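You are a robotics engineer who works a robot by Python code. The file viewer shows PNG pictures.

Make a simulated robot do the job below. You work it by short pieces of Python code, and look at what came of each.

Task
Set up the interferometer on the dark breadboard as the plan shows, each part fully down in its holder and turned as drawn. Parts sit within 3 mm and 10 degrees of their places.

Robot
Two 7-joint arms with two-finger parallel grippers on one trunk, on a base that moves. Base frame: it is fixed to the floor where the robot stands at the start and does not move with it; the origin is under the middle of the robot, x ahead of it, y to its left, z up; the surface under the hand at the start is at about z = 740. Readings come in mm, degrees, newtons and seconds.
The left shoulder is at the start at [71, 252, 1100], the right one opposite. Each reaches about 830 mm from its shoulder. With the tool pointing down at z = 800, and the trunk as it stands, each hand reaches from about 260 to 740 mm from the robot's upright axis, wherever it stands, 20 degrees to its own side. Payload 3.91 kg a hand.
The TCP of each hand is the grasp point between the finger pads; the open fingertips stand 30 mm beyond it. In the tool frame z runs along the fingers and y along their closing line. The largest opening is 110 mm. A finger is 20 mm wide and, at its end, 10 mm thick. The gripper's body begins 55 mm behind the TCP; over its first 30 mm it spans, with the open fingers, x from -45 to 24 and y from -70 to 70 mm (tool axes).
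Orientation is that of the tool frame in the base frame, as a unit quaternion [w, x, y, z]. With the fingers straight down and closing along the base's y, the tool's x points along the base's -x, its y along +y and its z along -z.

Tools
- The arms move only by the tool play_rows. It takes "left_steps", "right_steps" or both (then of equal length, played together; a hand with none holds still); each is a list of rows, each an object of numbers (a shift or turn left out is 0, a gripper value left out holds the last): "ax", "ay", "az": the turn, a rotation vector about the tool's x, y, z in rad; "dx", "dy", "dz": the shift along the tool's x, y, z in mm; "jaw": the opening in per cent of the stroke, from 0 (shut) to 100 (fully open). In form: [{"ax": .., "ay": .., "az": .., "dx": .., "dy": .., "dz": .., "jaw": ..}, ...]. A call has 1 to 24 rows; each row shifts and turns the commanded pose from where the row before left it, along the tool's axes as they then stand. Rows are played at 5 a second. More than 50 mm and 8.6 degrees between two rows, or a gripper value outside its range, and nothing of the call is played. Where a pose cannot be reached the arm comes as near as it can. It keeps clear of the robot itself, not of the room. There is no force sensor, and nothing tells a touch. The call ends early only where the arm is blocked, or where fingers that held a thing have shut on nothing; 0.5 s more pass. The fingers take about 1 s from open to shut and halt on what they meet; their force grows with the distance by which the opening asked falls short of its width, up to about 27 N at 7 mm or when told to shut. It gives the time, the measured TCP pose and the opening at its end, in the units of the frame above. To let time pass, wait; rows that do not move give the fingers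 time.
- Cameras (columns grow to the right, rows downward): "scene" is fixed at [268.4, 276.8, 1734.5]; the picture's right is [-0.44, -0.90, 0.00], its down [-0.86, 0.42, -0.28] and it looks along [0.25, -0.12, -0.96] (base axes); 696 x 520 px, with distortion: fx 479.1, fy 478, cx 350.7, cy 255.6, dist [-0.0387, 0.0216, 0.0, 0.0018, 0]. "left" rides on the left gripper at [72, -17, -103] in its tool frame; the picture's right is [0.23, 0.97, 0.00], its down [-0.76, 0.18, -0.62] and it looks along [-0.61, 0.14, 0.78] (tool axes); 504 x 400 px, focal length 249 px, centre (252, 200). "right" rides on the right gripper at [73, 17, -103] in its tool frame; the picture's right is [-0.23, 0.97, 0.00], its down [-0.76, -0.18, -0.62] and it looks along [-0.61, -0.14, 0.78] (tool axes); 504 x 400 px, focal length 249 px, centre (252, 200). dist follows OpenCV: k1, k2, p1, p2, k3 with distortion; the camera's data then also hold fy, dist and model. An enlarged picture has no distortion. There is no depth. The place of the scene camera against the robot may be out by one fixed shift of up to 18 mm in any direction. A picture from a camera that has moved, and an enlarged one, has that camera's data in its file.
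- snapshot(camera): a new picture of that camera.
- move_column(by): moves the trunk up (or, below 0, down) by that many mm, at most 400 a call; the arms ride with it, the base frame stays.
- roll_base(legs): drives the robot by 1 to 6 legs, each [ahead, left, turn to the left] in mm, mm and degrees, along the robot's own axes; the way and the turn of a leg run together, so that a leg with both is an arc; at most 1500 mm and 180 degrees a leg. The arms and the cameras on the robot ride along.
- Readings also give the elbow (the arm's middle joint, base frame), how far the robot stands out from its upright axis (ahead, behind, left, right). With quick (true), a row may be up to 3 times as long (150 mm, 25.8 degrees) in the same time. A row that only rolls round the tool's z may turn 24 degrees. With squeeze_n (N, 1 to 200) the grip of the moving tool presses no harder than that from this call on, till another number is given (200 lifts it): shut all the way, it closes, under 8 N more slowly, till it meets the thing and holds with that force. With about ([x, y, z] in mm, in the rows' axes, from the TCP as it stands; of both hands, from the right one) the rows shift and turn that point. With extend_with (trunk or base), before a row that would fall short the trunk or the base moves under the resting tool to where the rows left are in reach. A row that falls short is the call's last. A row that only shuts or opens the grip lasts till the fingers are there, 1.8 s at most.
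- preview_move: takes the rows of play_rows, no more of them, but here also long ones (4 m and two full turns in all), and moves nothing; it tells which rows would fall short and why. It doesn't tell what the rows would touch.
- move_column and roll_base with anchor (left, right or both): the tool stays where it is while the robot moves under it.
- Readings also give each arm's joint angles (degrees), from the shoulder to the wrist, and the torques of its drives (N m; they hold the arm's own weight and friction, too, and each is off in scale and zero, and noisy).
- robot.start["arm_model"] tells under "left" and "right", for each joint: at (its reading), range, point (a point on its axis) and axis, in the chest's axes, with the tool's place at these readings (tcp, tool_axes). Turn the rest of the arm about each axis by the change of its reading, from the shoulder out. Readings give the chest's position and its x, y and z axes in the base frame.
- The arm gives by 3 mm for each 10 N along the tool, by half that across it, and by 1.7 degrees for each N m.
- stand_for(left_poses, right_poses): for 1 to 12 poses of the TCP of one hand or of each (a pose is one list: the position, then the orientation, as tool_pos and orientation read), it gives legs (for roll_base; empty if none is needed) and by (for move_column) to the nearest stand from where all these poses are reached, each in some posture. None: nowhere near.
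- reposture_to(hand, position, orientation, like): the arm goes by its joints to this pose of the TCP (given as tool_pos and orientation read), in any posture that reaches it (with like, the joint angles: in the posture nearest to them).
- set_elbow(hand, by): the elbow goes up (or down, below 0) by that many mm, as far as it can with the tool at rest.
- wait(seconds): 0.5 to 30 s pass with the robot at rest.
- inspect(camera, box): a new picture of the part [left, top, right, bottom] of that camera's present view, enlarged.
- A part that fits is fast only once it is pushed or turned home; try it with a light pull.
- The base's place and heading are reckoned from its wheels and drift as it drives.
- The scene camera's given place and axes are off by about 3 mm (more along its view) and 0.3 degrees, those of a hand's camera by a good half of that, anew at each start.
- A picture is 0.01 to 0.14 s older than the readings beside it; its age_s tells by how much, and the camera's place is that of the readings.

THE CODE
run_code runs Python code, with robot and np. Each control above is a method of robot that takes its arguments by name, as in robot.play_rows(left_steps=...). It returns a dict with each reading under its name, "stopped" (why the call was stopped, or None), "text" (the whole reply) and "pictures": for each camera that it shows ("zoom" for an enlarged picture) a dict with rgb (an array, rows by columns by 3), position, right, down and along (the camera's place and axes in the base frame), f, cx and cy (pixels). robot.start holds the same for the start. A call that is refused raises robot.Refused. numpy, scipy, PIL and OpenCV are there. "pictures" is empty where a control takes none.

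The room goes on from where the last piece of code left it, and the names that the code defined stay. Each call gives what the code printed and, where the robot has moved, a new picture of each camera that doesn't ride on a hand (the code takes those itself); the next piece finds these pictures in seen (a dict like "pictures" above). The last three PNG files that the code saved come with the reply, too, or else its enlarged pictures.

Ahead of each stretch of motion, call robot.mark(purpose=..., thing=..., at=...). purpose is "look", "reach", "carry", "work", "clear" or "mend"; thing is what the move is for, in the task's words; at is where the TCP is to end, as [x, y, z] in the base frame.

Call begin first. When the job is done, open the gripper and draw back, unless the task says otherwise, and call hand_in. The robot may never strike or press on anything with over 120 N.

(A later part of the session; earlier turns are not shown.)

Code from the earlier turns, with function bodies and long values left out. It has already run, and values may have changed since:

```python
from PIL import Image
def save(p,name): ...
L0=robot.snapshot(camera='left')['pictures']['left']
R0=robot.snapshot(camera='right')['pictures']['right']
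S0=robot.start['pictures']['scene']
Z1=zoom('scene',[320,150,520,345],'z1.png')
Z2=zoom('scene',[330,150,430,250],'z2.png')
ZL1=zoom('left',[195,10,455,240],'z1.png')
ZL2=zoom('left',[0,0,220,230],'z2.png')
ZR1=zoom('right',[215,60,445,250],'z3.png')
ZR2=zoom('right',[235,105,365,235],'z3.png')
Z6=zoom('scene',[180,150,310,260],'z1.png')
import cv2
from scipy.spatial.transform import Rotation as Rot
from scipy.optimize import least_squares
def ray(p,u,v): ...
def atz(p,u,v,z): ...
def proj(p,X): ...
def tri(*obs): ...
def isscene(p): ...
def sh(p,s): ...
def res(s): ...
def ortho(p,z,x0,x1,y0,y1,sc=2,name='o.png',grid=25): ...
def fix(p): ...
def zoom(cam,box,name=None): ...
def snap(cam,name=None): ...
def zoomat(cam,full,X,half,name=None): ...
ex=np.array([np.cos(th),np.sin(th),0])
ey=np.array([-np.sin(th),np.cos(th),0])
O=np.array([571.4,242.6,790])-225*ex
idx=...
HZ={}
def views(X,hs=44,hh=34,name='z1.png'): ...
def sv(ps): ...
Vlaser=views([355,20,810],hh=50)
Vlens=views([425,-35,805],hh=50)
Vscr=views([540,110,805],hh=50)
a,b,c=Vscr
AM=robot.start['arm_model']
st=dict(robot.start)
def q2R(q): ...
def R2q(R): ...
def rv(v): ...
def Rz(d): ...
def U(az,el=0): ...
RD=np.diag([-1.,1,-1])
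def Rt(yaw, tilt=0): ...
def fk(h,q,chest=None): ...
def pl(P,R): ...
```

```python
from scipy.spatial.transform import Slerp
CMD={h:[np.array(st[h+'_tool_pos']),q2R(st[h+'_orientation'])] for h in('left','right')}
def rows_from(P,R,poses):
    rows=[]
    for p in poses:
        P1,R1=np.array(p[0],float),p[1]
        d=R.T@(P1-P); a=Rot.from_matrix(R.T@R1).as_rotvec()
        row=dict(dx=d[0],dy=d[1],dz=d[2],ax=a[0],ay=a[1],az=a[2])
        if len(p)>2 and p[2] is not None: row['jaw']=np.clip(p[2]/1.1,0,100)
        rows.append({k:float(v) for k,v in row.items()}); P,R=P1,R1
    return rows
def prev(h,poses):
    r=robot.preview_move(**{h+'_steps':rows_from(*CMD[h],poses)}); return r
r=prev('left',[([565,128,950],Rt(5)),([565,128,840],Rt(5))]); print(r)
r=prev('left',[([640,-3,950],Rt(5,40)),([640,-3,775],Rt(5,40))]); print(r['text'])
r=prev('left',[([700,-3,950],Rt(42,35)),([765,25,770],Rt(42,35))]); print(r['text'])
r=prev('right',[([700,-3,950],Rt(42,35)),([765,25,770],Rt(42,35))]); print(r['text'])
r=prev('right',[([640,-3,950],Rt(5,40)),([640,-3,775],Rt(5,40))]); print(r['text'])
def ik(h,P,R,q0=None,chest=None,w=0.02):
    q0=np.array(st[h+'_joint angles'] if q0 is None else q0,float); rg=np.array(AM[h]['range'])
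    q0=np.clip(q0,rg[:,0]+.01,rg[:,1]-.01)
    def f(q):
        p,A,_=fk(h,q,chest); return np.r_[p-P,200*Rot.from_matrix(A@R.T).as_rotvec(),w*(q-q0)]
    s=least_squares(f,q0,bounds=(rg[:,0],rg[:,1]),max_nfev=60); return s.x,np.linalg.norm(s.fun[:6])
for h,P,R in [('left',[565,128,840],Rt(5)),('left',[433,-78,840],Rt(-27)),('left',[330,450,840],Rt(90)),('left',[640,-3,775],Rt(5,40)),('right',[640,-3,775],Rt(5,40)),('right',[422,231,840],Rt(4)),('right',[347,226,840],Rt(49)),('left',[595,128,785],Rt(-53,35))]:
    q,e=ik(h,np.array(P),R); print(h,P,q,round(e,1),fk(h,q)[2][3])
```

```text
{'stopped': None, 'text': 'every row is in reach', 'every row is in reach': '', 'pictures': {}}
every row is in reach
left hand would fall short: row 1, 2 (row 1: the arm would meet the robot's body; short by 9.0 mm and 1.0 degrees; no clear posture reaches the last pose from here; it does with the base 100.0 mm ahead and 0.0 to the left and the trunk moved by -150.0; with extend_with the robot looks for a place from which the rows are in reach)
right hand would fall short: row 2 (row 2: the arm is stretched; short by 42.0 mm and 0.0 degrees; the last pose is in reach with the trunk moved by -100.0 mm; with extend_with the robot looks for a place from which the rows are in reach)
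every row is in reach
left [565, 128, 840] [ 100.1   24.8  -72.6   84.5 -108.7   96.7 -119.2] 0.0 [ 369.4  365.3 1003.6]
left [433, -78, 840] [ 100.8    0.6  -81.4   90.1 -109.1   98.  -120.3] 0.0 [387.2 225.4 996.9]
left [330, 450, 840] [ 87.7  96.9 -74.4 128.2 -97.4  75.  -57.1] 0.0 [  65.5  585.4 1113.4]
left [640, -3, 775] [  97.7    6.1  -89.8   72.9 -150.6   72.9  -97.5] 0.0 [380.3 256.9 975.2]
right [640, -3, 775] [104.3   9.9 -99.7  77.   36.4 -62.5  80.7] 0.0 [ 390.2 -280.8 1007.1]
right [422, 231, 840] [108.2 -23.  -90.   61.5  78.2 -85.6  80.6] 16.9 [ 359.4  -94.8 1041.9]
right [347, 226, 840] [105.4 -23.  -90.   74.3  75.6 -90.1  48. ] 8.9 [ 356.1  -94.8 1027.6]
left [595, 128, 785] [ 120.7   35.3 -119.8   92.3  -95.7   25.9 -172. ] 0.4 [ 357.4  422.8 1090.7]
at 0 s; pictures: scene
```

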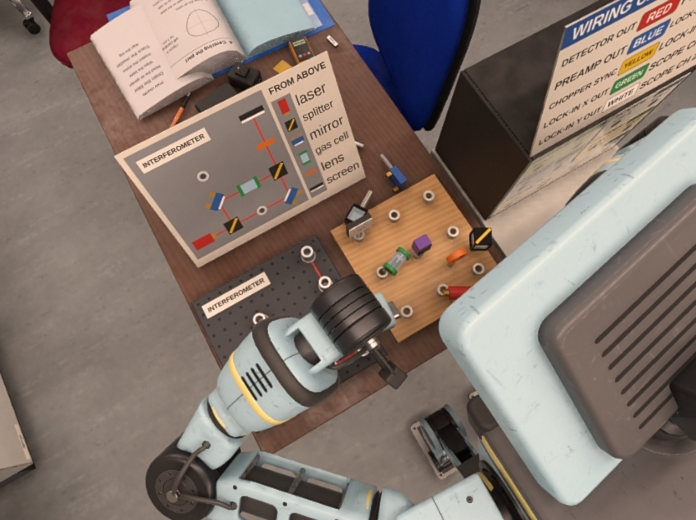

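```python
JAW={'left':110.,'right':110.}; LOG=[]
def ang(A,B): return np.degrees(Rot.from_matrix(A.T@B).magnitude())
def path(h,wps,v=42,w=7.8,rad=35,jaw=None,ramp=2.0,n=None,start=None):
    K=[start or CMD[h]]+[[np.array(p[0],float),p[1]] for p in wps]
    Ps=np.array([k[0] for k in K]); sl=Slerp(np.arange(len(K)),Rot.from_matrix(np.array([k[1] for k in K])))
    ts=np.linspace(0,len(K)-1,200*(len(K)-1)+1)
    lin=lambda t:np.stack([np.interp(t,np.arange(len(K)),Ps[:,i]) for i in range(3)],-1)
    D=lin(ts); Ls=np.linalg.norm(np.diff(Ps,axis=0),axis=1)+1e-6
    for i in range(1,len(K)-1):
        r=wps[i-1][2] if len(wps[i-1])>2 else rad
        a=min(.5,r/Ls[i-1]); b=min(.5,r/Ls[i])
        if r<=0: continue
        m=(ts>i-a)&(ts<i+b); u=np.where(ts[m]<i,.5*(ts[m]-i+a)/a,.5+.5*(ts[m]-i)/b)[:,None]
        D[m]=(1-u)**2*lin(i-a)+2*u*(1-u)*Ps[i]+u*u*lin(i+b)
    Rs=sl(ts); da=np.degrees((Rs[:-1].inv()*Rs[1:]).magnitude()); dd=np.linalg.norm(np.diff(D,axis=0),axis=1)
    S=np.r_[0,np.cumsum(np.maximum(dd/v,da/w)+1e-9)]
    N=n or max(1,int(np.ceil(S[-1]+min(ramp,S[-1]))))
    rp=min(ramp,N/2); tt=np.linspace(0,N,N*20+1); vel=np.minimum(1,np.minimum(tt,N-tt)/rp); c=np.r_[0,np.cumsum((vel[1:]+vel[:-1])/2)]; c=c/c[-1]
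    out=[]
    for k in range(1,N+1):
        t=np.interp(c[k*20]*S[-1],S,ts)
        j=None if jaw is None else JAW[h]+(jaw-JAW[h])*min(1,k/max(1,min(N*0.7,abs(jaw-JAW[h])/8)))
        out.append((np.array([np.interp(t,ts,D[:,i]) for i in range(3)]),sl(t).as_matrix(),j))
    return out
def upd(r):
    global st
    st.update({k:v for k,v in r.items() if k!='pictures'}); LOG.append(dict(st))
def meas(h): return np.array(st[h+'_tool_pos']),q2R(st[h+'_orientation'])
def rep(h):
    P,R=meas(h); print(h,'t',st['t'],'pos',P,'err',P-CMD[h][0],'rot err',np.degrees(Rot.from_matrix(R@CMD[h][1].T).as_rotvec()),'jaw',st[h+'_gripper_width'],'\n  q',st[h+'_joint angles'],'tq',st[h+'_joint torques'],'elbow',st[h+'_elbow'],'chest',st['chest position'],'STOP' if st['stopped'] else '',st['stopped'] or '')
def play(left=None,right=None,check=True,**kw):
    ps={h:p for h,p in(('left',left),('right',right)) if p}
    N=len(next(iter(ps.values()))); nch=int(np.ceil(N/24)); cuts=np.linspace(0,N,nch+1).astype(int)
    for a,b in zip(cuts[:-1],cuts[1:]):
        args={h+'_steps':rows_from(*CMD[h],p[a:b]) for h,p in ps.items()}
        if check:
            t=robot.preview_move(**args)['text']
            if 'every row is in reach' not in t: raise RuntimeError('preview: '+t)
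        r=robot.play_rows(**args,**kw); upd(r)
        for h,p in ps.items():
            CMD[h]=[np.array(p[b-1][0],float),p[b-1][1]]
            for x in p[a:b]:
                if len(x)>2 and x[2] is not None: JAW[h]=x[2]
        if r['stopped']:
            print(r['text']); raise RuntimeError('stopped')
    for h in ps: rep(h)
    return r
def go(h,wps,squeeze_n=None,**kw):
    return play(**{h:path(h,wps,**kw)},**({'squeeze_n':squeeze_n} if squeeze_n else {}))
def grip(h,j,**kw): return play(**{h:[(CMD[h][0],CMD[h][1],j)]},check=False,**kw)
def mark(p,t,at): robot.mark(purpose=p,thing=t,at=[float(x) for x in at])
def tag(p,h):
    p['hand']=h; p['tool']=meas(h); return p
for p in [L0,ZL1,ZL2]+list(HZ.values()): tag(p,'left')
_zoom=zoom;_snap=snap
def zoom(cam,box,name=None):
    p=_zoom(cam,box,name); return tag(p,cam) if cam!='scene' else p
def snap(cam,name=None):
    p=_snap(cam,name); return tag(p,cam) if cam!='scene' else p
mark('reach','screen',[561.5,128.5,842])
r=go('left',[([545,135,960],Rt(6),60),([561.5,128.5,900],Rt(6))],jaw=76)
print(r['text'])
L1=snap('left','z1.png'); L1z=zoomat('left',L1,[585,115,790],60,'z2.png'); L1b=zoomat('left',L1,[680,0,760],50,'z3.png')
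```

```text
left t 2.2 pos [561.2 129.3 898.5] err [-0.3  0.8 -1.5] rot err [0.  0.  0.1] jaw 75.0 
  q [112.5, 27.1, -81.8, 86.9, -96.6, 94.6, -114.7] tq [20.12, 0.67, 5.87, 0.8, -0.05, -0.13, 0.0] elbow [378.4, 379.0, 1067.1] chest [54.9, 0.4, 1111.6]  
t: 2.2
left_tool_pos: [561.2, 129.3, 898.5]
left_orientation: [0.0, -0.053, 0.999, 0.0]
left_gripper_width: 75.0
left_joint angles: [112.5, 27.1, -81.8, 86.9, -96.6, 94.6, -114.7]
left_joint torques: [20.12, 0.67, 5.87, 0.8, -0.05, -0.13, 0.0]
left_elbow: [378.4, 379.0, 1067.1]
right_tool_pos: [294.2, -59.4, 988.4]
right_orientation: [-0.001, 0.0, 1.0, 0.0]
right_gripper_width: 109.9
right_joint angles: [107.6, 16.4, -63.1, 134.5, 98.2, -114.8, 117.2]
right_joint torques: [15.13, 0.64, 7.31, -0.3, -0.14, -0.21, 0.06]
right_elbow: [392.9, -319.8, 1046.6]
left joints allow a turn about the tool's z of: [50.0, -290.0]
trunk travel left (down, up): [-365.0, 149.0]
robot x, y, heading: [-2.0, 2.4, -0.1]
stands out: [612.0, 302.0, 448.0, 398.0]
chest position: [54.9, 0.4, 1111.6]
chest axes: [[0.869, 0.0, -0.4949], [0.0, 1.0, 0.0001], [0.4949, -0.0001, 0.869]]
at 2 s; pictures: scene, z1.png, z2.png, z3.png
```

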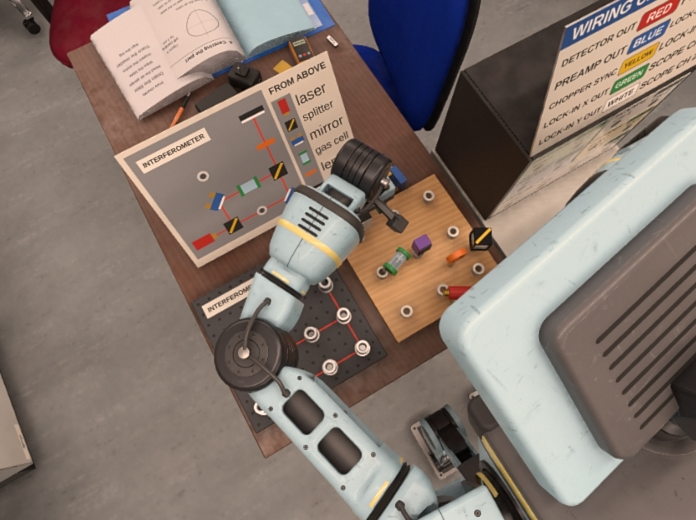

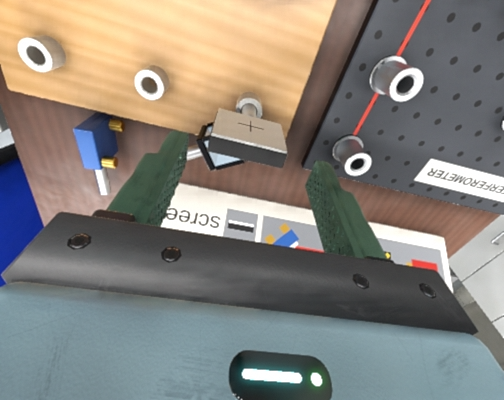

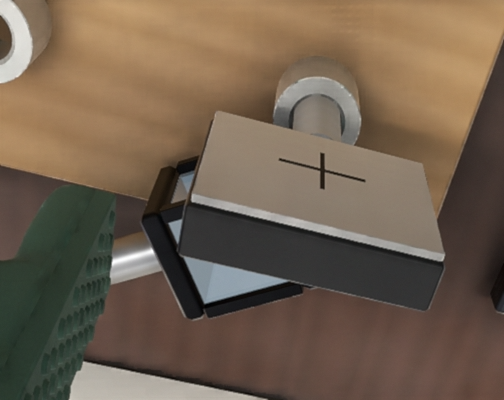

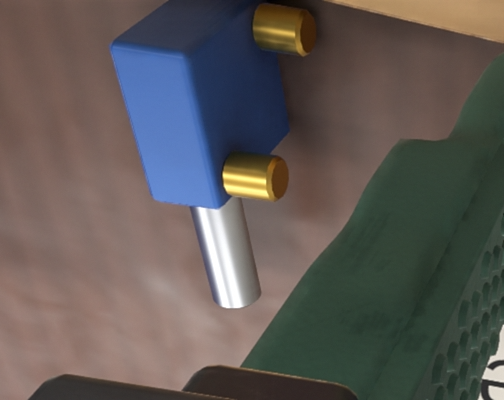

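```python
from scipy.ndimage import map_coordinates, gaussian_filter
def ring(p,X,r0=12.3,rng=4.0,sign=-1):
    g=gaussian_filter(p['rgb'].astype(float).min(2),0.8); c=np.array(X,float); r=r0
    for it,rr in enumerate([rng,2.0,1.0]):
        A=np.radians(np.arange(0,360,4)); rs=np.arange(r-rr,r+rr,0.05)
        Pn=c+np.stack([np.cos(A)[:,None]*rs,np.sin(A)[:,None]*rs,0*A[:,None]*rs],-1)
        uv=proj(p,Pn); I=map_coordinates(g,[uv[...,1],uv[...,0]],order=1,mode='nearest')
        G=gaussian_filter(np.gradient(I,axis=1),(0,2))*sign; k=G.argmax(1); E=Pn[np.arange(len(A)),k,:2]
        s=least_squares(lambda x:np.linalg.norm(E-x[:2],axis=1)-x[2],[c[0],c[1],r],loss='cauchy',f_scale=0.2)
        c[:2]=s.x[:2]; r=s.x[2]
    return c,r,np.median(np.abs(s.fun))
HN={k:O+75*i*ex+75*j*ey for k,(i,j) in idx.items()}
TN={'NL':[374.6,112.8,775],'NM':[381.4,26.7,775],'NR':[388.4,-61.6,775],'MR':[482.5,-53.6,775],'FR':[575.8,-46.7,775],'FM':[569,41,775],'ML':[468,120.5,775]}
ROBS=[]
def addring(k,p,pr=True):
    X=np.array(HN[k] if k in HN else TN[k],float); c,r,e=ring(p,X,12.3 if k in HN else 11.3,3.0)
    ok=e<0.15
    if pr: print(k,p.get('hand','scene'),c,'d',(c-X)[:2],round(r,2),round(e,3),ok)
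    if ok: ROBS.append((k,p,proj(p,c)))
    return c
for k in idx: addring(k,HZ[k])
for k in ['lens','screen','FR','FM']: addring(k,zoomat('left',L1,HN.get(k,TN.get(k)),36))
for k in ['M1','sp1','BS2','cell','NL','NR','MR','FR']: addring(k,zoomat('scene',S0,HN.get(k,TN.get(k)),40))
addring('screen',Z1);addring('lens',Z1);addring('FM',Z2);addring('screen',Z6)
for k in ['NL','NM','MR','FR']: addring(k,ZL2)
for k in ['NL','NR','M1','BS2','lens']: addring(k,zoomat('right',R0,HN.get(k,TN.get(k)),34))
save(zoomat('scene',S0,HN['M1'],40),'z1.png')
```

```text
M1 left [349.1 224.6 790. ] d [ 2.1 -1.2] 12.29 0.05 True
sp1 left [343.  298.9 790. ] d [ 1.6 -1.6] 12.34 0.054 True
BS1 left [336.9 373.  790. ] d [ 1.1 -2.3] 12.41 0.047 True
laser left [330.9 447.  790. ] d [ 0.7 -3.1] 12.38 0.046 True
BS2 left [423.4 230.5 790. ] d [ 1.6 -0.8] 12.32 0.048 True
cell left [417.2 304.8 790. ] d [ 1.  -1.3] 12.33 0.049 True
M2 left [411.1 378.9 790. ] d [ 0.5 -2. ] 12.35 0.047 True
lens left [497.7 236.5 790. ] d [ 1.1 -0.5] 12.36 0.049 True
sp2 left [485.3 384.8 790. ] d [-0.1 -1.7] 12.36 0.051 True
screen left [571.8 242.5 790. ] d [ 0.4 -0.1] 12.44 0.05 True
lens left [498.6 235.3 790. ] d [ 2.  -1.7] 12.36 0.05 True
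screen left [573.  241.1 790. ] d [ 1.6 -1.5] 12.34 0.054 True
FR left [577.9 -47.5 775. ] d [ 2.1 -0.8] 11.88 0.005 True
FM left [571.   39.3 775. ] d [ 2.  -1.7] 11.84 0.052 True
M1 scene [348.  225.6 790. ] d [ 1.  -0.1] 12.23 0.074 True
sp1 scene [342.4 300.2 790. ] d [ 1.  -0.3] 12.38 0.22 False
BS2 scene [422.4 231.4 790. ] d [0.6 0.1] 12.24 0.041 True
cell scene [416.6 305.9 790. ] d [ 0.4 -0.3] 12.25 0.046 True
NL scene [374.1 113.4 775. ] d [-0.5  0.6] 11.84 0.05 True
NR scene [387.8 -61.7 775. ] d [-0.6 -0.1] 11.92 0.051 True
MR scene [482.1 -54.1 775. ] d [-0.4 -0.5] 11.87 0.049 True
FR scene [576.4 -46.7 775. ] d [ 0.6 -0. ] 11.9 0.05 True
screen scene [571.5 243.  790. ] d [0.1 0.4] 12.32 0.06 True
lens scene [497.2 237.2 790. ] d [0.5 0.2] 12.35 0.101 True
FM scene [569.5  40.8 775. ] d [ 0.5 -0.2] 11.84 0.051 True
screen scene [571.3 243.1 790. ] d [-0.1  0.5] 12.27 0.051 True
NL left [375.1 112.5 775. ] d [ 0.5 -0.3] 11.86 0.114 True
NM left [382.3  25.3 775. ] d [ 0.9 -1.4] 11.81 0.111 True
MR left [483.3 -54.4 775. ] d [ 0.8 -0.8] 11.95 0.112 True
FR left [577.1 -46.6 775. ] d [1.3 0.1] 11.94 0.229 False
NL right [376.  112.9 775. ] d [1.4 0.1] 11.92 0.05 True
NR right [389.2 -61.8 775. ] d [ 0.8 -0.2] 11.85 0.051 True
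M1 right [350.8 226.3 790. ] d [3.7 0.6] 12.02 0.247 False
BS2 right [424.9 230.7 790. ] d [ 3.1 -0.6] 10.8 0.292 False
lens right [500.6 238.6 790. ] d [4.  1.6] 12.6 0.091 True
at 2 s; pictures: z1.png
```

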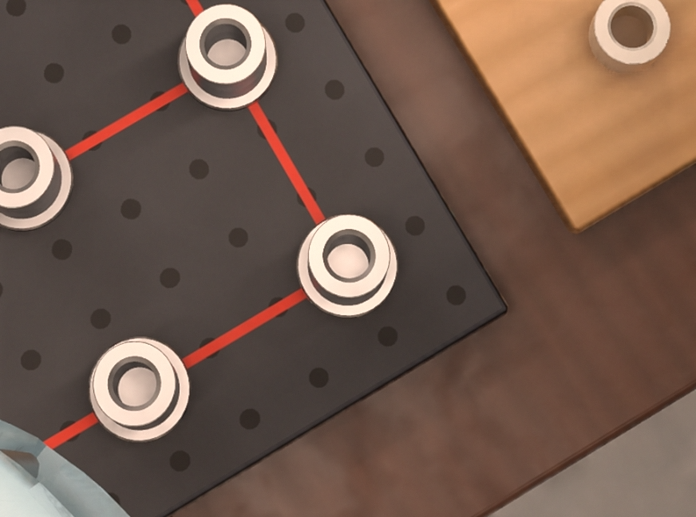

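```python
P,R=meas('left')
FT=[]
for i,sg in enumerate((-1,1)):
    p=zoomat('left',L1,P+R@np.array([0,sg*40,24]),34); FT.append(p)
    im=p['rgb'].copy()
    pts=[P+R@np.array([x,sg*y,30]) for x,y in[(-10,37.5),(10,37.5),(10,47.5),(-10,47.5)]]
    cv2.polylines(im,[np.round(proj(p,pts)).astype(np.int32)],True,(255,0,0),1)
    for x in(-10,0,10):
        cv2.polylines(im,[np.round(proj(p,[P+R@np.array([x,sg*37.5,z]) for z in(30,-30)])).astype(np.int32)],False,(255,255,0),1)
    Image.fromarray(im).resize((1008,800)).save('z%d.png'%(i+1))
```

```text
at 2 s; pictures: z1.png, z2.png
```

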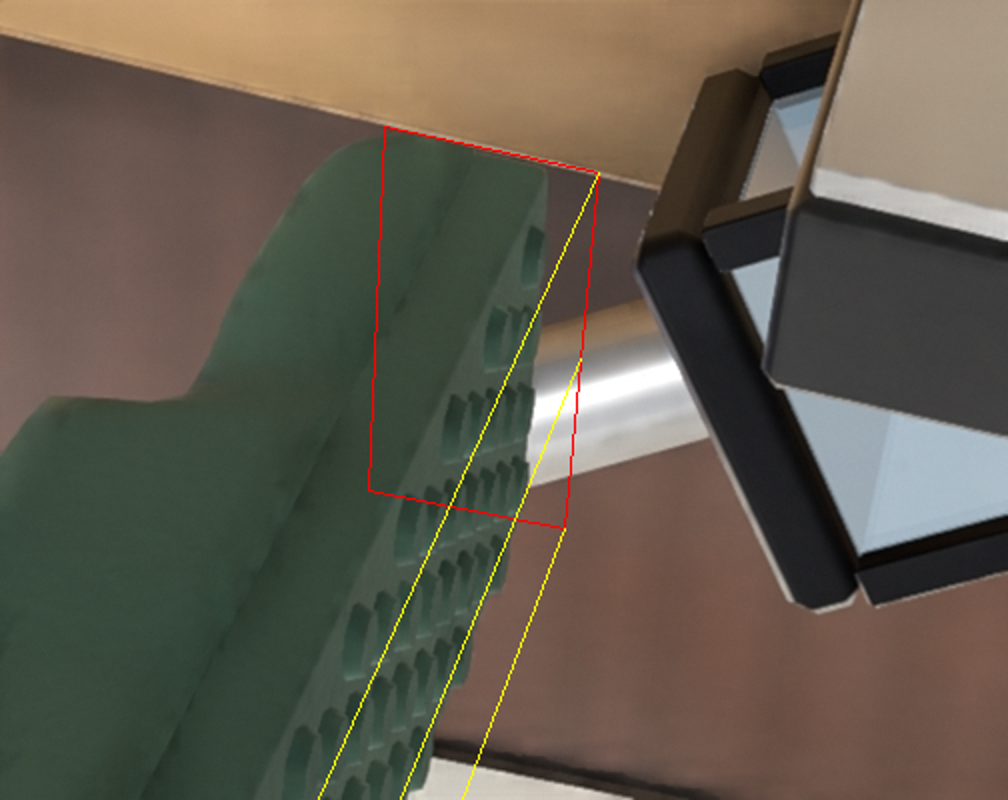

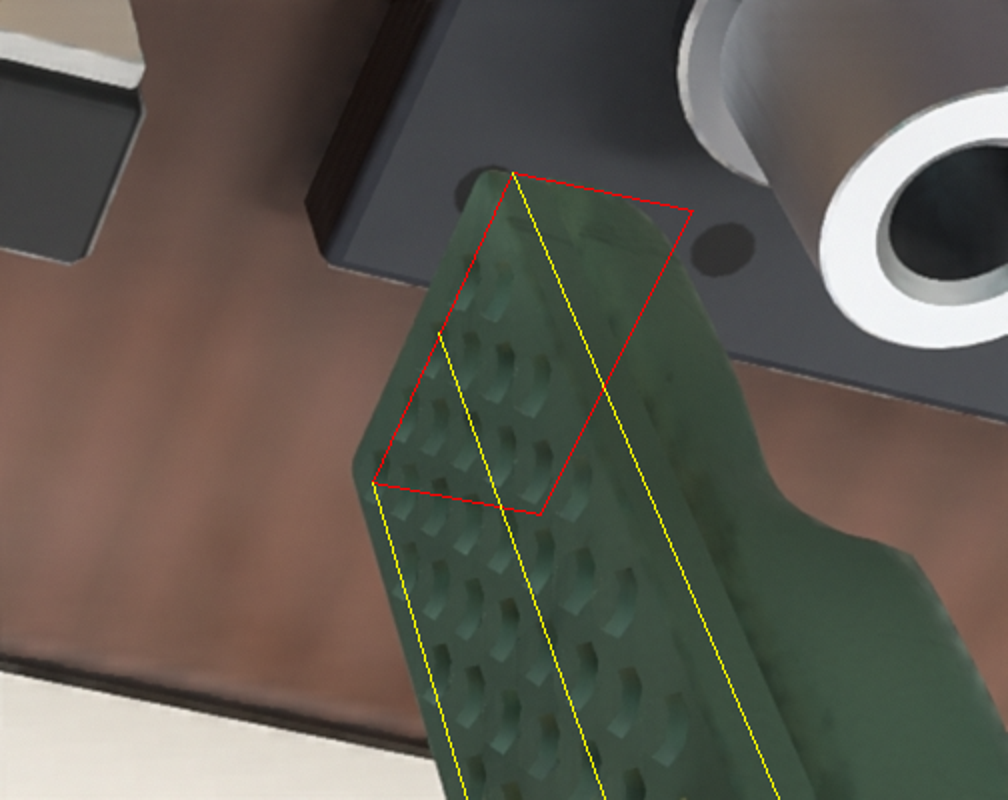

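```python
FOBS=[(FT[0],[10,-37.5,30],(274.3,81.8)),(FT[1],[10,37.5,30],(241.8,81.8)),(FT[1],[-10,37.5,30],(174.8,234.8))]
CAL={'left':np.zeros(6),'right':np.zeros(6),'scene':np.zeros(6)}
def cal(p,C=None,extra=None):
    C=C or CAL; p=p.get('raw',p); q=dict(p); q['raw']=p
    h=p.get('hand','scene'); R=p['tool'][1] if h!='scene' else np.eye(3); c=C[h] if extra is None else C[h]+extra
    q['position']=np.array(p['position'])+R@c[:3]; W=rv(R@np.radians(c[3:]))
    for k in('right','down','along'): q[k]=W@np.array(p[k])
    return q
for p in [R0,ZR1,ZR2,Vlaser[2],Vlens[2],Vscr[2]]: p['hand']='right'; p['tool']=(np.array(robot.start['right_tool_pos']),q2R(robot.start['right_orientation']))
for p in [Vlaser[1],Vlens[1],Vscr[1]]: p['hand']='left'; p['tool']=L0['tool']
def bundle():
    global TH
    tk=list(TN); key=lambda p:tuple(np.round(p['position'],0)); pk=sorted({key(p) for k,p,uv in ROBS if 'hand' in p})
    def un(x):
        C={'left':x[:6],'right':x[6:12],'scene':x[12:18]}; b=x[18:23]
        H={k:b[:3]+b[4]*(i*U(b[3])+j*U(b[3]+90)) for k,(i,j) in idx.items()}
        T={k:np.r_[x[24+2*n:26+2*n],x[23]] for n,k in enumerate(tk)}; E=x[24+2*len(tk):].reshape(-1,6)
        return C,H,T,E
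    def f(x):
        C,H,T,E=un(x); out=[]
        for k,p,uv in ROBS:
            o,d=ray(cal(p,C,E[pk.index(key(p))] if 'hand' in p else None),*uv); v={**H,**T}[k]-o; out+=list((v-d*(v@d))/0.15)
        for p,t,uv in FOBS:
            o,d=ray(cal(p,C),*uv); v=p['tool'][0]+p['tool'][1]@np.array(t)-o; out+=list((v-d*(v@d))/0.5)
        out+=list(C['left']/[1.5,1.5,1.5,.17,.17,.17])+list(C['right']/[1.5,1.5,1.5,.17,.17,.17])+list(C['scene']/[8,8,8,.3,.3,.3])+[(x[22]-75)/.05]+list((E/[.3,.3,.3,.07,.07,.07]).ravel())
        return np.array(out)
    x0=np.r_[CAL['left'],CAL['right'],CAL['scene'],HN['M1'],4.4,75,775,np.array([TN[k][:2] for k in tk]).ravel(),np.zeros(6*len(pk))]
    s=least_squares(f,x0,loss='soft_l1',f_scale=2); C,H,T,E=un(s.x); CAL.update(C); HN.update(H); TN.update(T); TH=s.x[21]
    with np.printoptions(precision=2): print('cal',C,'board',s.x[18:23],'rms',np.sqrt(np.mean(s.fun**2)),'\nE',E)
bundle(); print(HN,TN)
a,b,c=[cal(p) for p in Vscr]; z=cal(L1z)
print('cross',tri((a,282,225),(b,285,271),(z,322,171)))
print('top',tri((a,213,237),(b,334,330),(z,445,257)),tri((a,347,159),(b,186,314),(z,191,195)))
print('backtop',tri((a,195,203),(z,429,310)),tri((a,331,128),(z,178,255)))
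print('bot',tri((a,217,277),(b,369,245),(z,424,163)),tri((a,345,200),(b,232,231),(z,216,111)))
print('holder',ring(z,[561.5,129,TN['NL'][2]],11.9,2))
```

```text
cal {'left': array([-0.14,  1.5 ,  0.56, -0.19, -0.07,  0.14]), 'right': array([ 0.52, -0.05,  0.89,  0.04,  0.09, -0.03]), 'scene': array([ 3.03,  0.55,  2.46,  0.07,  0.09, -0.07])} board [349.8  226.92 788.23   4.41  74.99] rms 0.32206495022738113 
E [[ 0.02 -0.    0.03  0.01  0.02 -0.01]
 [ 0.11 -0.07 -0.19 -0.04 -0.    0.07]
 [-0.14  0.05  0.16  0.02 -0.01 -0.04]]
{'M1': array([349.8, 226.9, 788.2]), 'sp1': array([344. , 301.7, 788.2]), 'BS1': array([338.3, 376.4, 788.2]), 'laser': array([332.5, 451.2, 788.2]), 'BS2': array([424.6, 232.7, 788.2]), 'cell': array([418.8, 307.4, 788.2]), 'M2': array([413. , 382.2, 788.2]), 'lens': array([499.3, 238.4, 788.2]), 'sp2': array([487.8, 388. , 788.2]), 'screen': array([574.1, 244.2, 788.2])} {'NL': array([376. , 113.8, 771.1]), 'NM': array([382.8,  26. , 771.1]), 'NR': array([389.5, -62.2, 771.1]), 'MR': array([484.4, -54.7, 771.1]), 'FR': array([579.1, -47.3, 771.1]), 'FM': array([572.3,  40.6, 771.1]), 'ML': array([444.2, 176. , 771.1])}
cross (array([559.5, 128.4, 819.6]), array([0.2, 0.4, 0.3]))
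top (array([557.9, 154.8, 846.9]), array([1. , 0.5, 0.7])) (array([562.7, 102.6, 846. ]), array([0.2, 0.6, 0.8]))
backtop (array([570.5, 155.9, 847.4]), array([0.1, 0.1])) (array([575. , 102.7, 847.1]), array([0.3, 0.3]))
bot (array([557.7, 154.2, 799.1]), array([0.5, 0.4, 0.6])) (array([562.9, 101.6, 799. ]), array([1.4, 0.3, 1.3]))
holder (array([561.2, 128.2, 771.1]), np.float64(11.222797007001276), np.float64(0.5324158084191524))
at 2 s; pictures: none, as the robot has not moved
```

```python
del TN['ML']
mark('reach','screen',[566,129,838])
go('left',[([566,128.6,839],Rt(5))],jaw=68,v=30)
grip('left',0)
G_scr=meas('left')
L2=snap('left'); L2z=zoomat('left',L2,[562,129,805],60,'z1.png')
```

```text
left t 3.6 pos [565.9 129.1 838.8] err [-0.1  0.5 -0.2] rot err [ 0.1  0.1 -0.1] jaw 67.9 
  q [107.5, 26.1, -84.4, 84.0, -100.8, 89.2, -117.5] tq [19.66, -0.07, 5.64, 0.92, -0.07, -0.15, -0.06] elbow [376.7, 369.3, 1038.3] chest [54.8, 0.5, 1111.6]  
left t 4.5 pos [566.  129.  838.7] err [ 0.   0.4 -0.3] rot err [ 0.1  0.1 -0.1] jaw 53.6 
  q [107.5, 26.1, -84.5, 84.0, -100.8, 89.1, -117.5] tq [20.03, 0.25, 5.89, 1.12, 0.07, -0.13, -0.05] elbow [376.7, 369.3, 1038.3] chest [54.8, 0.5, 1111.6]
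at 5 s; pictures: scene, z1.png
```

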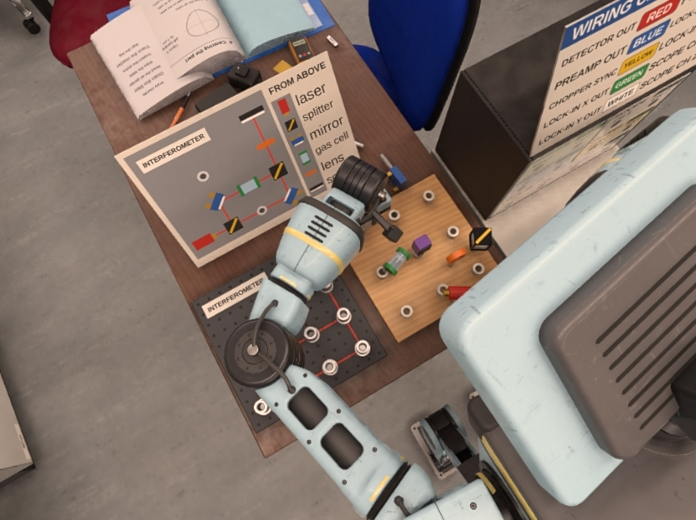

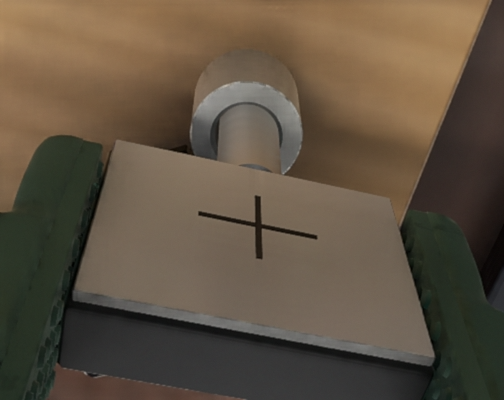

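```python
H=HN['screen']; mark('carry','screen',[H[0],H[1],841])
go('left',[([566,128.6,905],Rt(5),30),([H[0],H[1],905],Rt(TH),25),([H[0],H[1],883],Rt(TH))])
def circ(im,p,c,r,col,R=np.eye(3),sc=1):
    A=np.radians(np.arange(0,360,5)); pts=np.array(c)+r*np.stack([np.cos(A),np.sin(A),0*A],-1)@R.T
    cv2.polylines(im,[np.round(((proj(p,pts)+.5)*sc-.5)*16).astype(np.int32)],True,col,1,cv2.LINE_AA,4)
def line(im,p,pts,col,sc=1,closed=False):
    cv2.polylines(im,[np.round(((proj(p,pts)+.5)*sc-.5)*16).astype(np.int32)],closed,col,1,cv2.LINE_AA,4)
def big(p,sc=2): return cv2.resize(p['rgb'],None,fx=sc,fy=sc,interpolation=cv2.INTER_CUBIC)
def hover_view(h,k,tipT,name='z1.png',half=34):
    P,R=meas(h); F=snap(h); z=cal(zoomat(h,F,HN[k]+[0,0,8],half)); im=big(z); tip=P+R@np.array(tipT)
    circ(im,z,HN[k],12.4,(255,0,0),sc=2); circ(im,z,tip,6,(0,255,0),sc=2); circ(im,z,tip+[0,0,25],6,(0,255,0),sc=2)
    Image.fromarray(im).save(name); print('tip',tip,'holder',HN[k]); return F,z
L3,L3z=hover_view('left','screen',[0,0,87])
A1=zoomat('left',L3,[620,100,765],50,'z2.png'); A2=zoomat('scene',S0,[620,100,765],44,'z3.png')
```

```text
t: 5.9
left_tool_pos: [569.1, 182.1, 903.6]
left_orientation: [-0.001, -0.042, 0.999, 0.0]
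left_gripper_width: 0.0
left_joint angles: [112.7, 33.4, -80.8, 87.6, -96.0, 95.1, -121.7]
left_joint torques: [19.51, 0.97, 6.29, 0.81, -0.07, -0.12, -0.12]
left_elbow: [362.3, 408.9, 1070.2]
right_tool_pos: [293.7, -60.1, 989.3]
right_orientation: [-0.001, 0.0, 1.0, 0.0]
right_gripper_width: 109.9
right_joint angles: [107.5, 16.4, -63.1, 134.5, 98.2, -114.8, 117.2]
right_joint torques: [15.41, 0.11, 7.04, -0.83, -0.09, -0.21, 0.1]
right_elbow: [393.2, -322.0, 1045.6]
left joints allow a turn about the tool's z of: [50.0, -300.0]
trunk travel left (down, up): [-366.0, 148.0]
robot x, y, heading: [-2.0, 2.3, -0.1]
stands out: [621.0, 302.0, 483.0, 398.0]
chest position: [54.9, -0.1, 1111.6]
chest axes: [[0.869, 0.0002, -0.4949], [0.0001, 1.0, 0.0005], [0.4949, -0.0004, 0.869]]
stopped in row 4 (left hand): the held thing left the tool; the commanded pose is now the measured one
Traceback (most recent call last):
  File "code21", line 3, in <module>
    go('left',[([566,128.6,905],Rt(5),30),([H[0],H[1],905],Rt(TH),25),([H[0],H[1],883],Rt(TH))])
    ~~^^^^^^^^^^^^^^^^^^^^^^^^^^^^^^^^^^^^^^^^^^^^^^^^^^^^^^^^^^^^^^^^^^^^^^^^^^^^^^^^^^^^^^^^^^
  File "code16", line 50, in go
    return play(**{h:path(h,wps,**kw)},**({'squeeze_n':squeeze_n} if squeeze_n else {}))
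  File "code16", line 46, in play
    print(r['text']); raise RuntimeError('stopped')
                      ^^^^^^^^^^^^^^^^^^^^^^^^^^^^^
RuntimeError: stopped
at 6 s; pictures: scene
```

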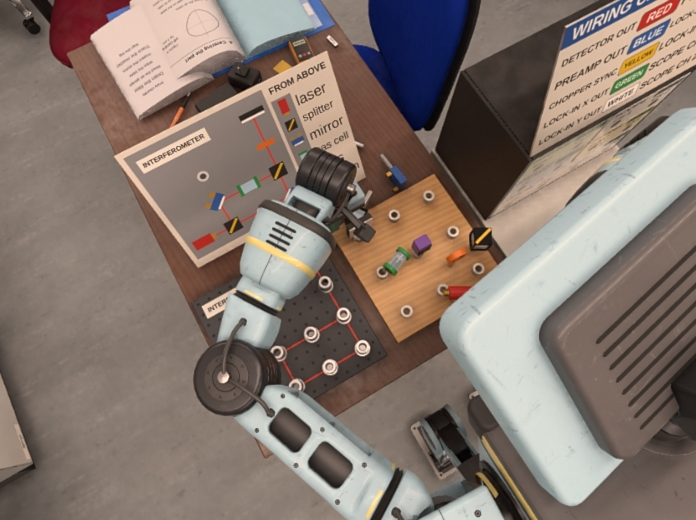

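```python
CMD['left']=list(meas('left'))
def circ(im,p,c,r,col,R=np.eye(3),sc=1):
    A=np.radians(np.arange(0,360,5)); pts=np.array(c)+r*np.stack([np.cos(A),np.sin(A),0*A],-1)@R.T
    cv2.polylines(im,[np.round(((proj(p,pts)+.5)*sc-.5)*16).astype(np.int32)],True,col,1,cv2.LINE_AA,4)
def line(im,p,pts,col,sc=1,closed=False):
    cv2.polylines(im,[np.round(((proj(p,pts)+.5)*sc-.5)*16).astype(np.int32)],closed,col,1,cv2.LINE_AA,4)
def big(p,sc=2): return cv2.resize(p['rgb'],None,fx=sc,fy=sc,interpolation=cv2.INTER_CUBIC)
def hover_view(h,k,tipT,name='z1.png',half=34):
    P,R=meas(h); F=snap(h); z=cal(zoomat(h,F,HN[k]+[0,0,8],half)); im=big(z); tip=P+R@np.array(tipT)
    circ(im,z,HN[k],12.4,(255,0,0),sc=2); circ(im,z,tip,6,(0,255,0),sc=2); circ(im,z,tip+[0,0,25],6,(0,255,0),sc=2)
    Image.fromarray(im).save(name); print('tip',tip,'holder',HN[k]); return F,z
L3=snap('left','z1.png'); A1=zoomat('left',L3,[590,120,785],60,'z2.png'); A2=zoomat('scene',S0,[600,100,765],44,'z3.png')
```

```text
at 6 s; pictures: z1.png, z2.png, z3.png
```

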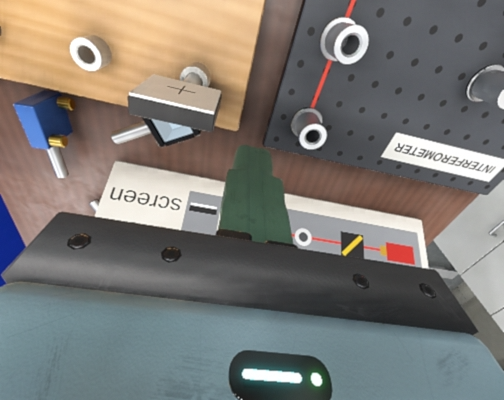

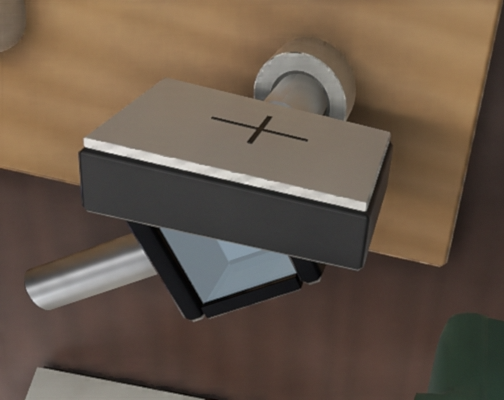

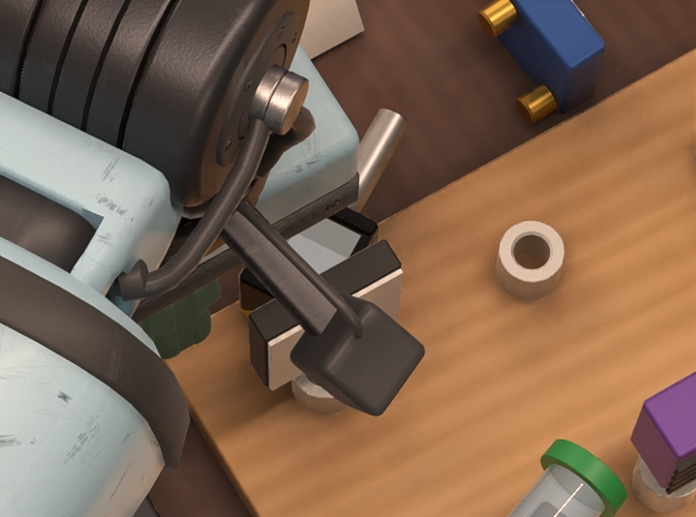

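```python
a=cal(A2); z=cal(A1)
print('top',tri((a,267,344),(z,366,208)),tri((a,402,268),(z,84,144)))
print('backtop',tri((a,249,312),(z,361,269)),tri((a,387,239),(z,84,210)))
print('bot',tri((a,272,391),(z,391,132)),tri((a,400,312),(z,161,79)))
print('cross',atz(z,259,129,820),atz(z,259,129,830))
for k in ['lens','screen','FM','sp2']: 
    p=zoomat('left',L3,HN.get(k,TN.get(k)),36); print(k,ring(cal(p),HN.get(k,TN.get(k)),12.2,3))
def drawscreen(p,c,yaw=5,R=None):
    im=big(p); R=Rz(yaw) if R is None else R; c=np.array(c)
    line(im,p,[c+R@np.array([-7,y,z]) for y,z in[(-26,-24),(26,-24),(26,24),(-26,24)]],(255,0,0),2,True)
    line(im,p,[c+R@np.array([x,y,25]) for x,y in[(-6,-27),(6,-27),(6,27),(-6,27)]],(0,255,0),2,True)
    circ(im,p,[565.5,128.5,771.5],12,(0,0,255),sc=2)
    return im
Image.fromarray(drawscreen(z,[566,128.7,822])).save('z1.png')
Image.fromarray(drawscreen(cal(L2z),[566,128.7,822])).save('z2.png')
Image.fromarray(drawscreen(cal(L1z),[566,128.7,822])).save('z3.png')
```

```text
top (array([559.8, 153.9, 844. ]), array([0.4, 0.4])) (array([562.9, 102.1, 847.5]), array([0.2, 0.2]))
backtop (array([570.6, 155.4, 849.1]), array([0.1, 0.1])) (array([573.8, 103. , 850.6]), array([0.7, 0.7]))
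bot (array([556.9, 153.8, 800.9]), array([0.5, 0.5])) (array([567.5,  97.2, 784.9]), array([0.4, 0.4]))
cross [559.8 127.5 820. ] [556.5 129.3 830. ]
lens (array([499.9, 238.8, 788.2]), np.float64(12.446212101336892), np.float64(0.05144133686954078))
screen (array([574.9, 244.5, 788.2]), np.float64(12.525646188378872), np.float64(0.0071299886902460585))
FM (array([572.8,  40.3, 771.1]), np.float64(12.05838484215628), np.float64(0.007426927651901671))
sp2 (array([487.4, 389.3, 788.2]), np.float64(13.48533652921066), np.float64(0.2626454667387339))
at 6 s; pictures: z1.png, z2.png, z3.png
```

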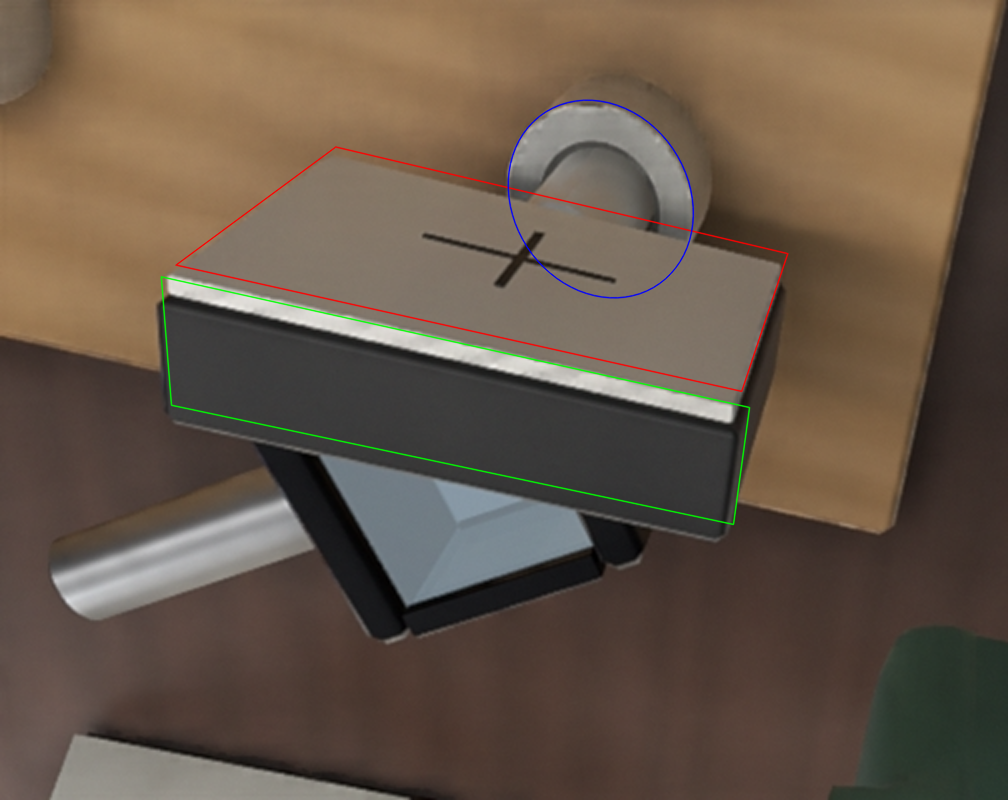

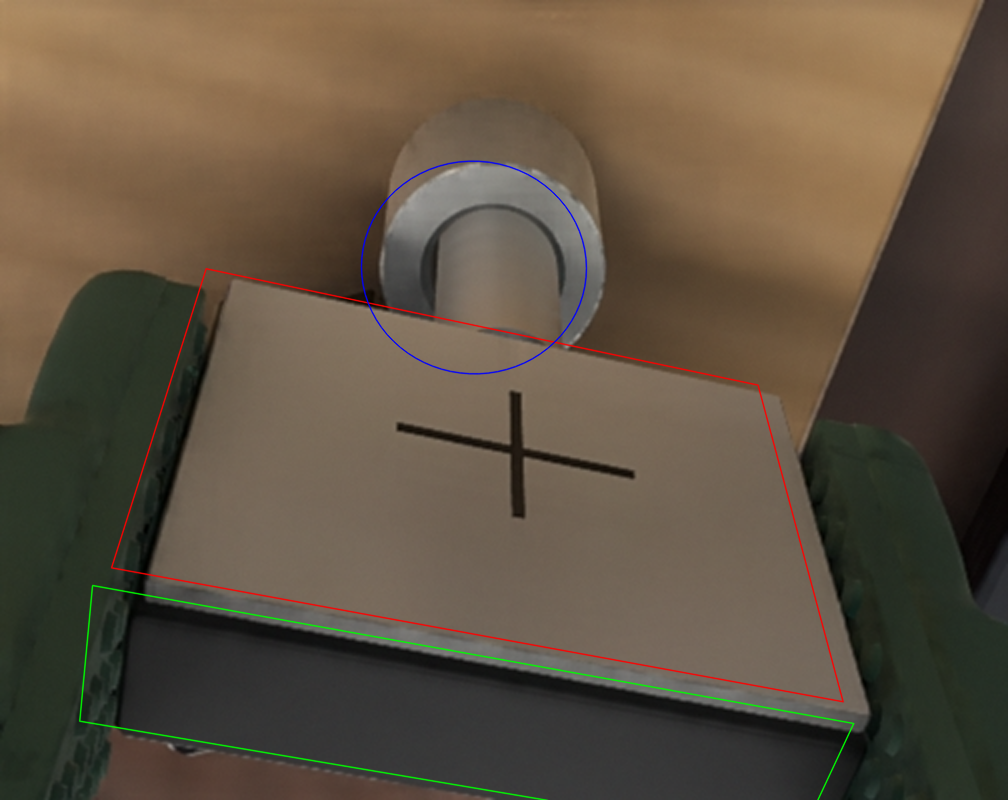

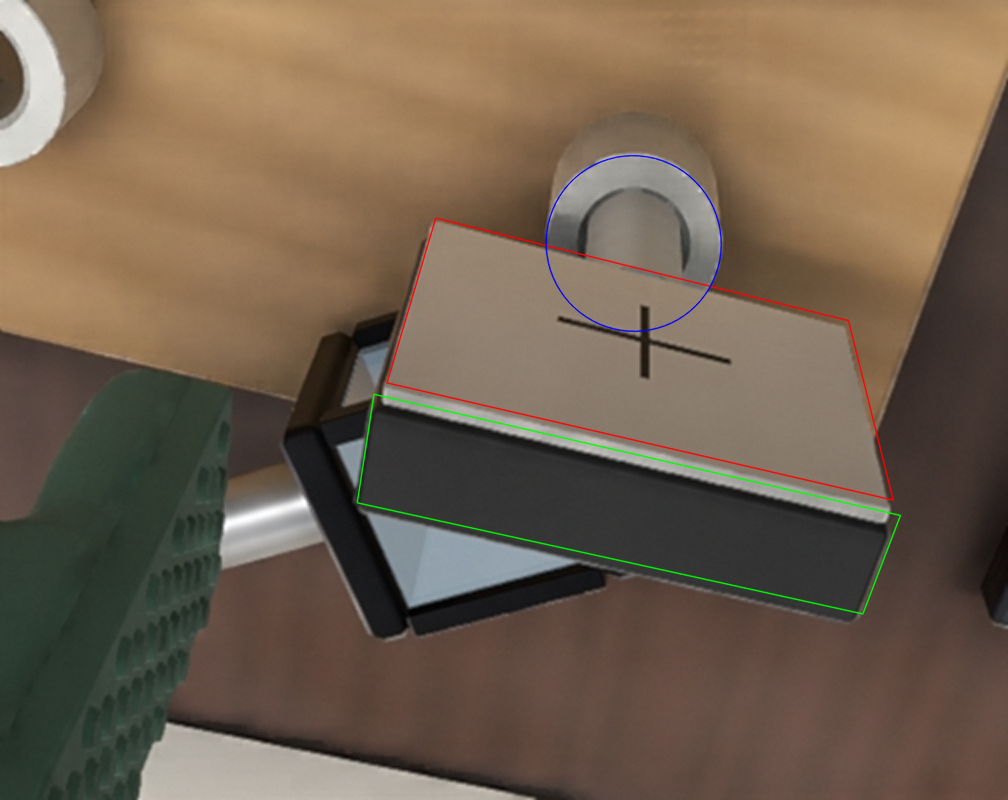

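```python
def intool(p,u,v,axis,val):
    o,d=ray(p,u,v); P,R=p['tool']; o=R.T@(o-P); d=R.T@d; return o+d*(val-o[axis])/d[axis]
with np.printoptions(precision=3):
  for p in [L0,L1,L1z,L2,L2z,L3,A1]:
    P,R=p['tool']; print(P,R.T@(p['position']-P),R.T@p['along'],R.T@p['right'],p['f'],p['cx'],p['cy'],p['age_s'])
z=cal(L2z); print(intool(z,102,144,2,30),intool(z,406,210,2,30))
print('cross',intool(z,258,227,0,7))
P,R=meas('left'); z=cal(zoomat('left',L3,P+R@np.array([0,0,20]),34)); im=big(z)
line(im,z,[P+R@np.array([x,y,30]) for x,y in[(-10,-10),(10,-10),(10,10),(-10,10)]],(255,0,0),2,True)
line(im,z,[P+R@np.array([10,0,zz]) for zz in(30,-30)],(255,255,0),2)
Image.fromarray(im).save('z1.png'); Image.fromarray(big(L2)).save('z2.png')
```

```text
[ 356.2  244.5 1006.5] [  72.797  -17.4   -101.546] [-0.605  0.142  0.784] [0.23  0.973 0.001] 249.3 252.0 200.0 0.025
[561.2 129.3 898.5] [  73.494  -18.729 -102.   ] [-0.606  0.143  0.783] [ 0.228  0.974 -0.001] 249.3 252.0 200.0 0.02
[561.2 129.3 898.5] [  73.494  -18.729 -102.   ] [-0.606  0.143  0.783] [ 0.228  0.974 -0.001] 830.9 327.0 416.7 0.02
[566.  129.  838.7] [  73.829  -16.825 -100.894] [-0.607  0.144  0.781] [ 0.229  0.973 -0.001] 249.3 252.0 200.0 0.025
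[566.  129.  838.7] [  73.829  -16.825 -100.894] [-0.607  0.144  0.781] [ 0.229  0.973 -0.001] 830.9 250.3 353.3 0.025
[569.1 182.1 903.6] [  73.071  -17.939 -103.556] [-0.608  0.141  0.782] [0.227 0.974 0.001] 249.3 252.0 200.0 0.038
[569.1 182.1 903.6] [  73.071  -17.939 -103.556] [-0.608  0.141  0.782] [0.227 0.974 0.001] 830.9 493.7 496.7 0.038
[ 10.1 -25.4  30. ] [ 9.8 28.4 30. ]
cross [ 7.   2.  18.6]
at 6 s; pictures: z1.png, z2.png
```

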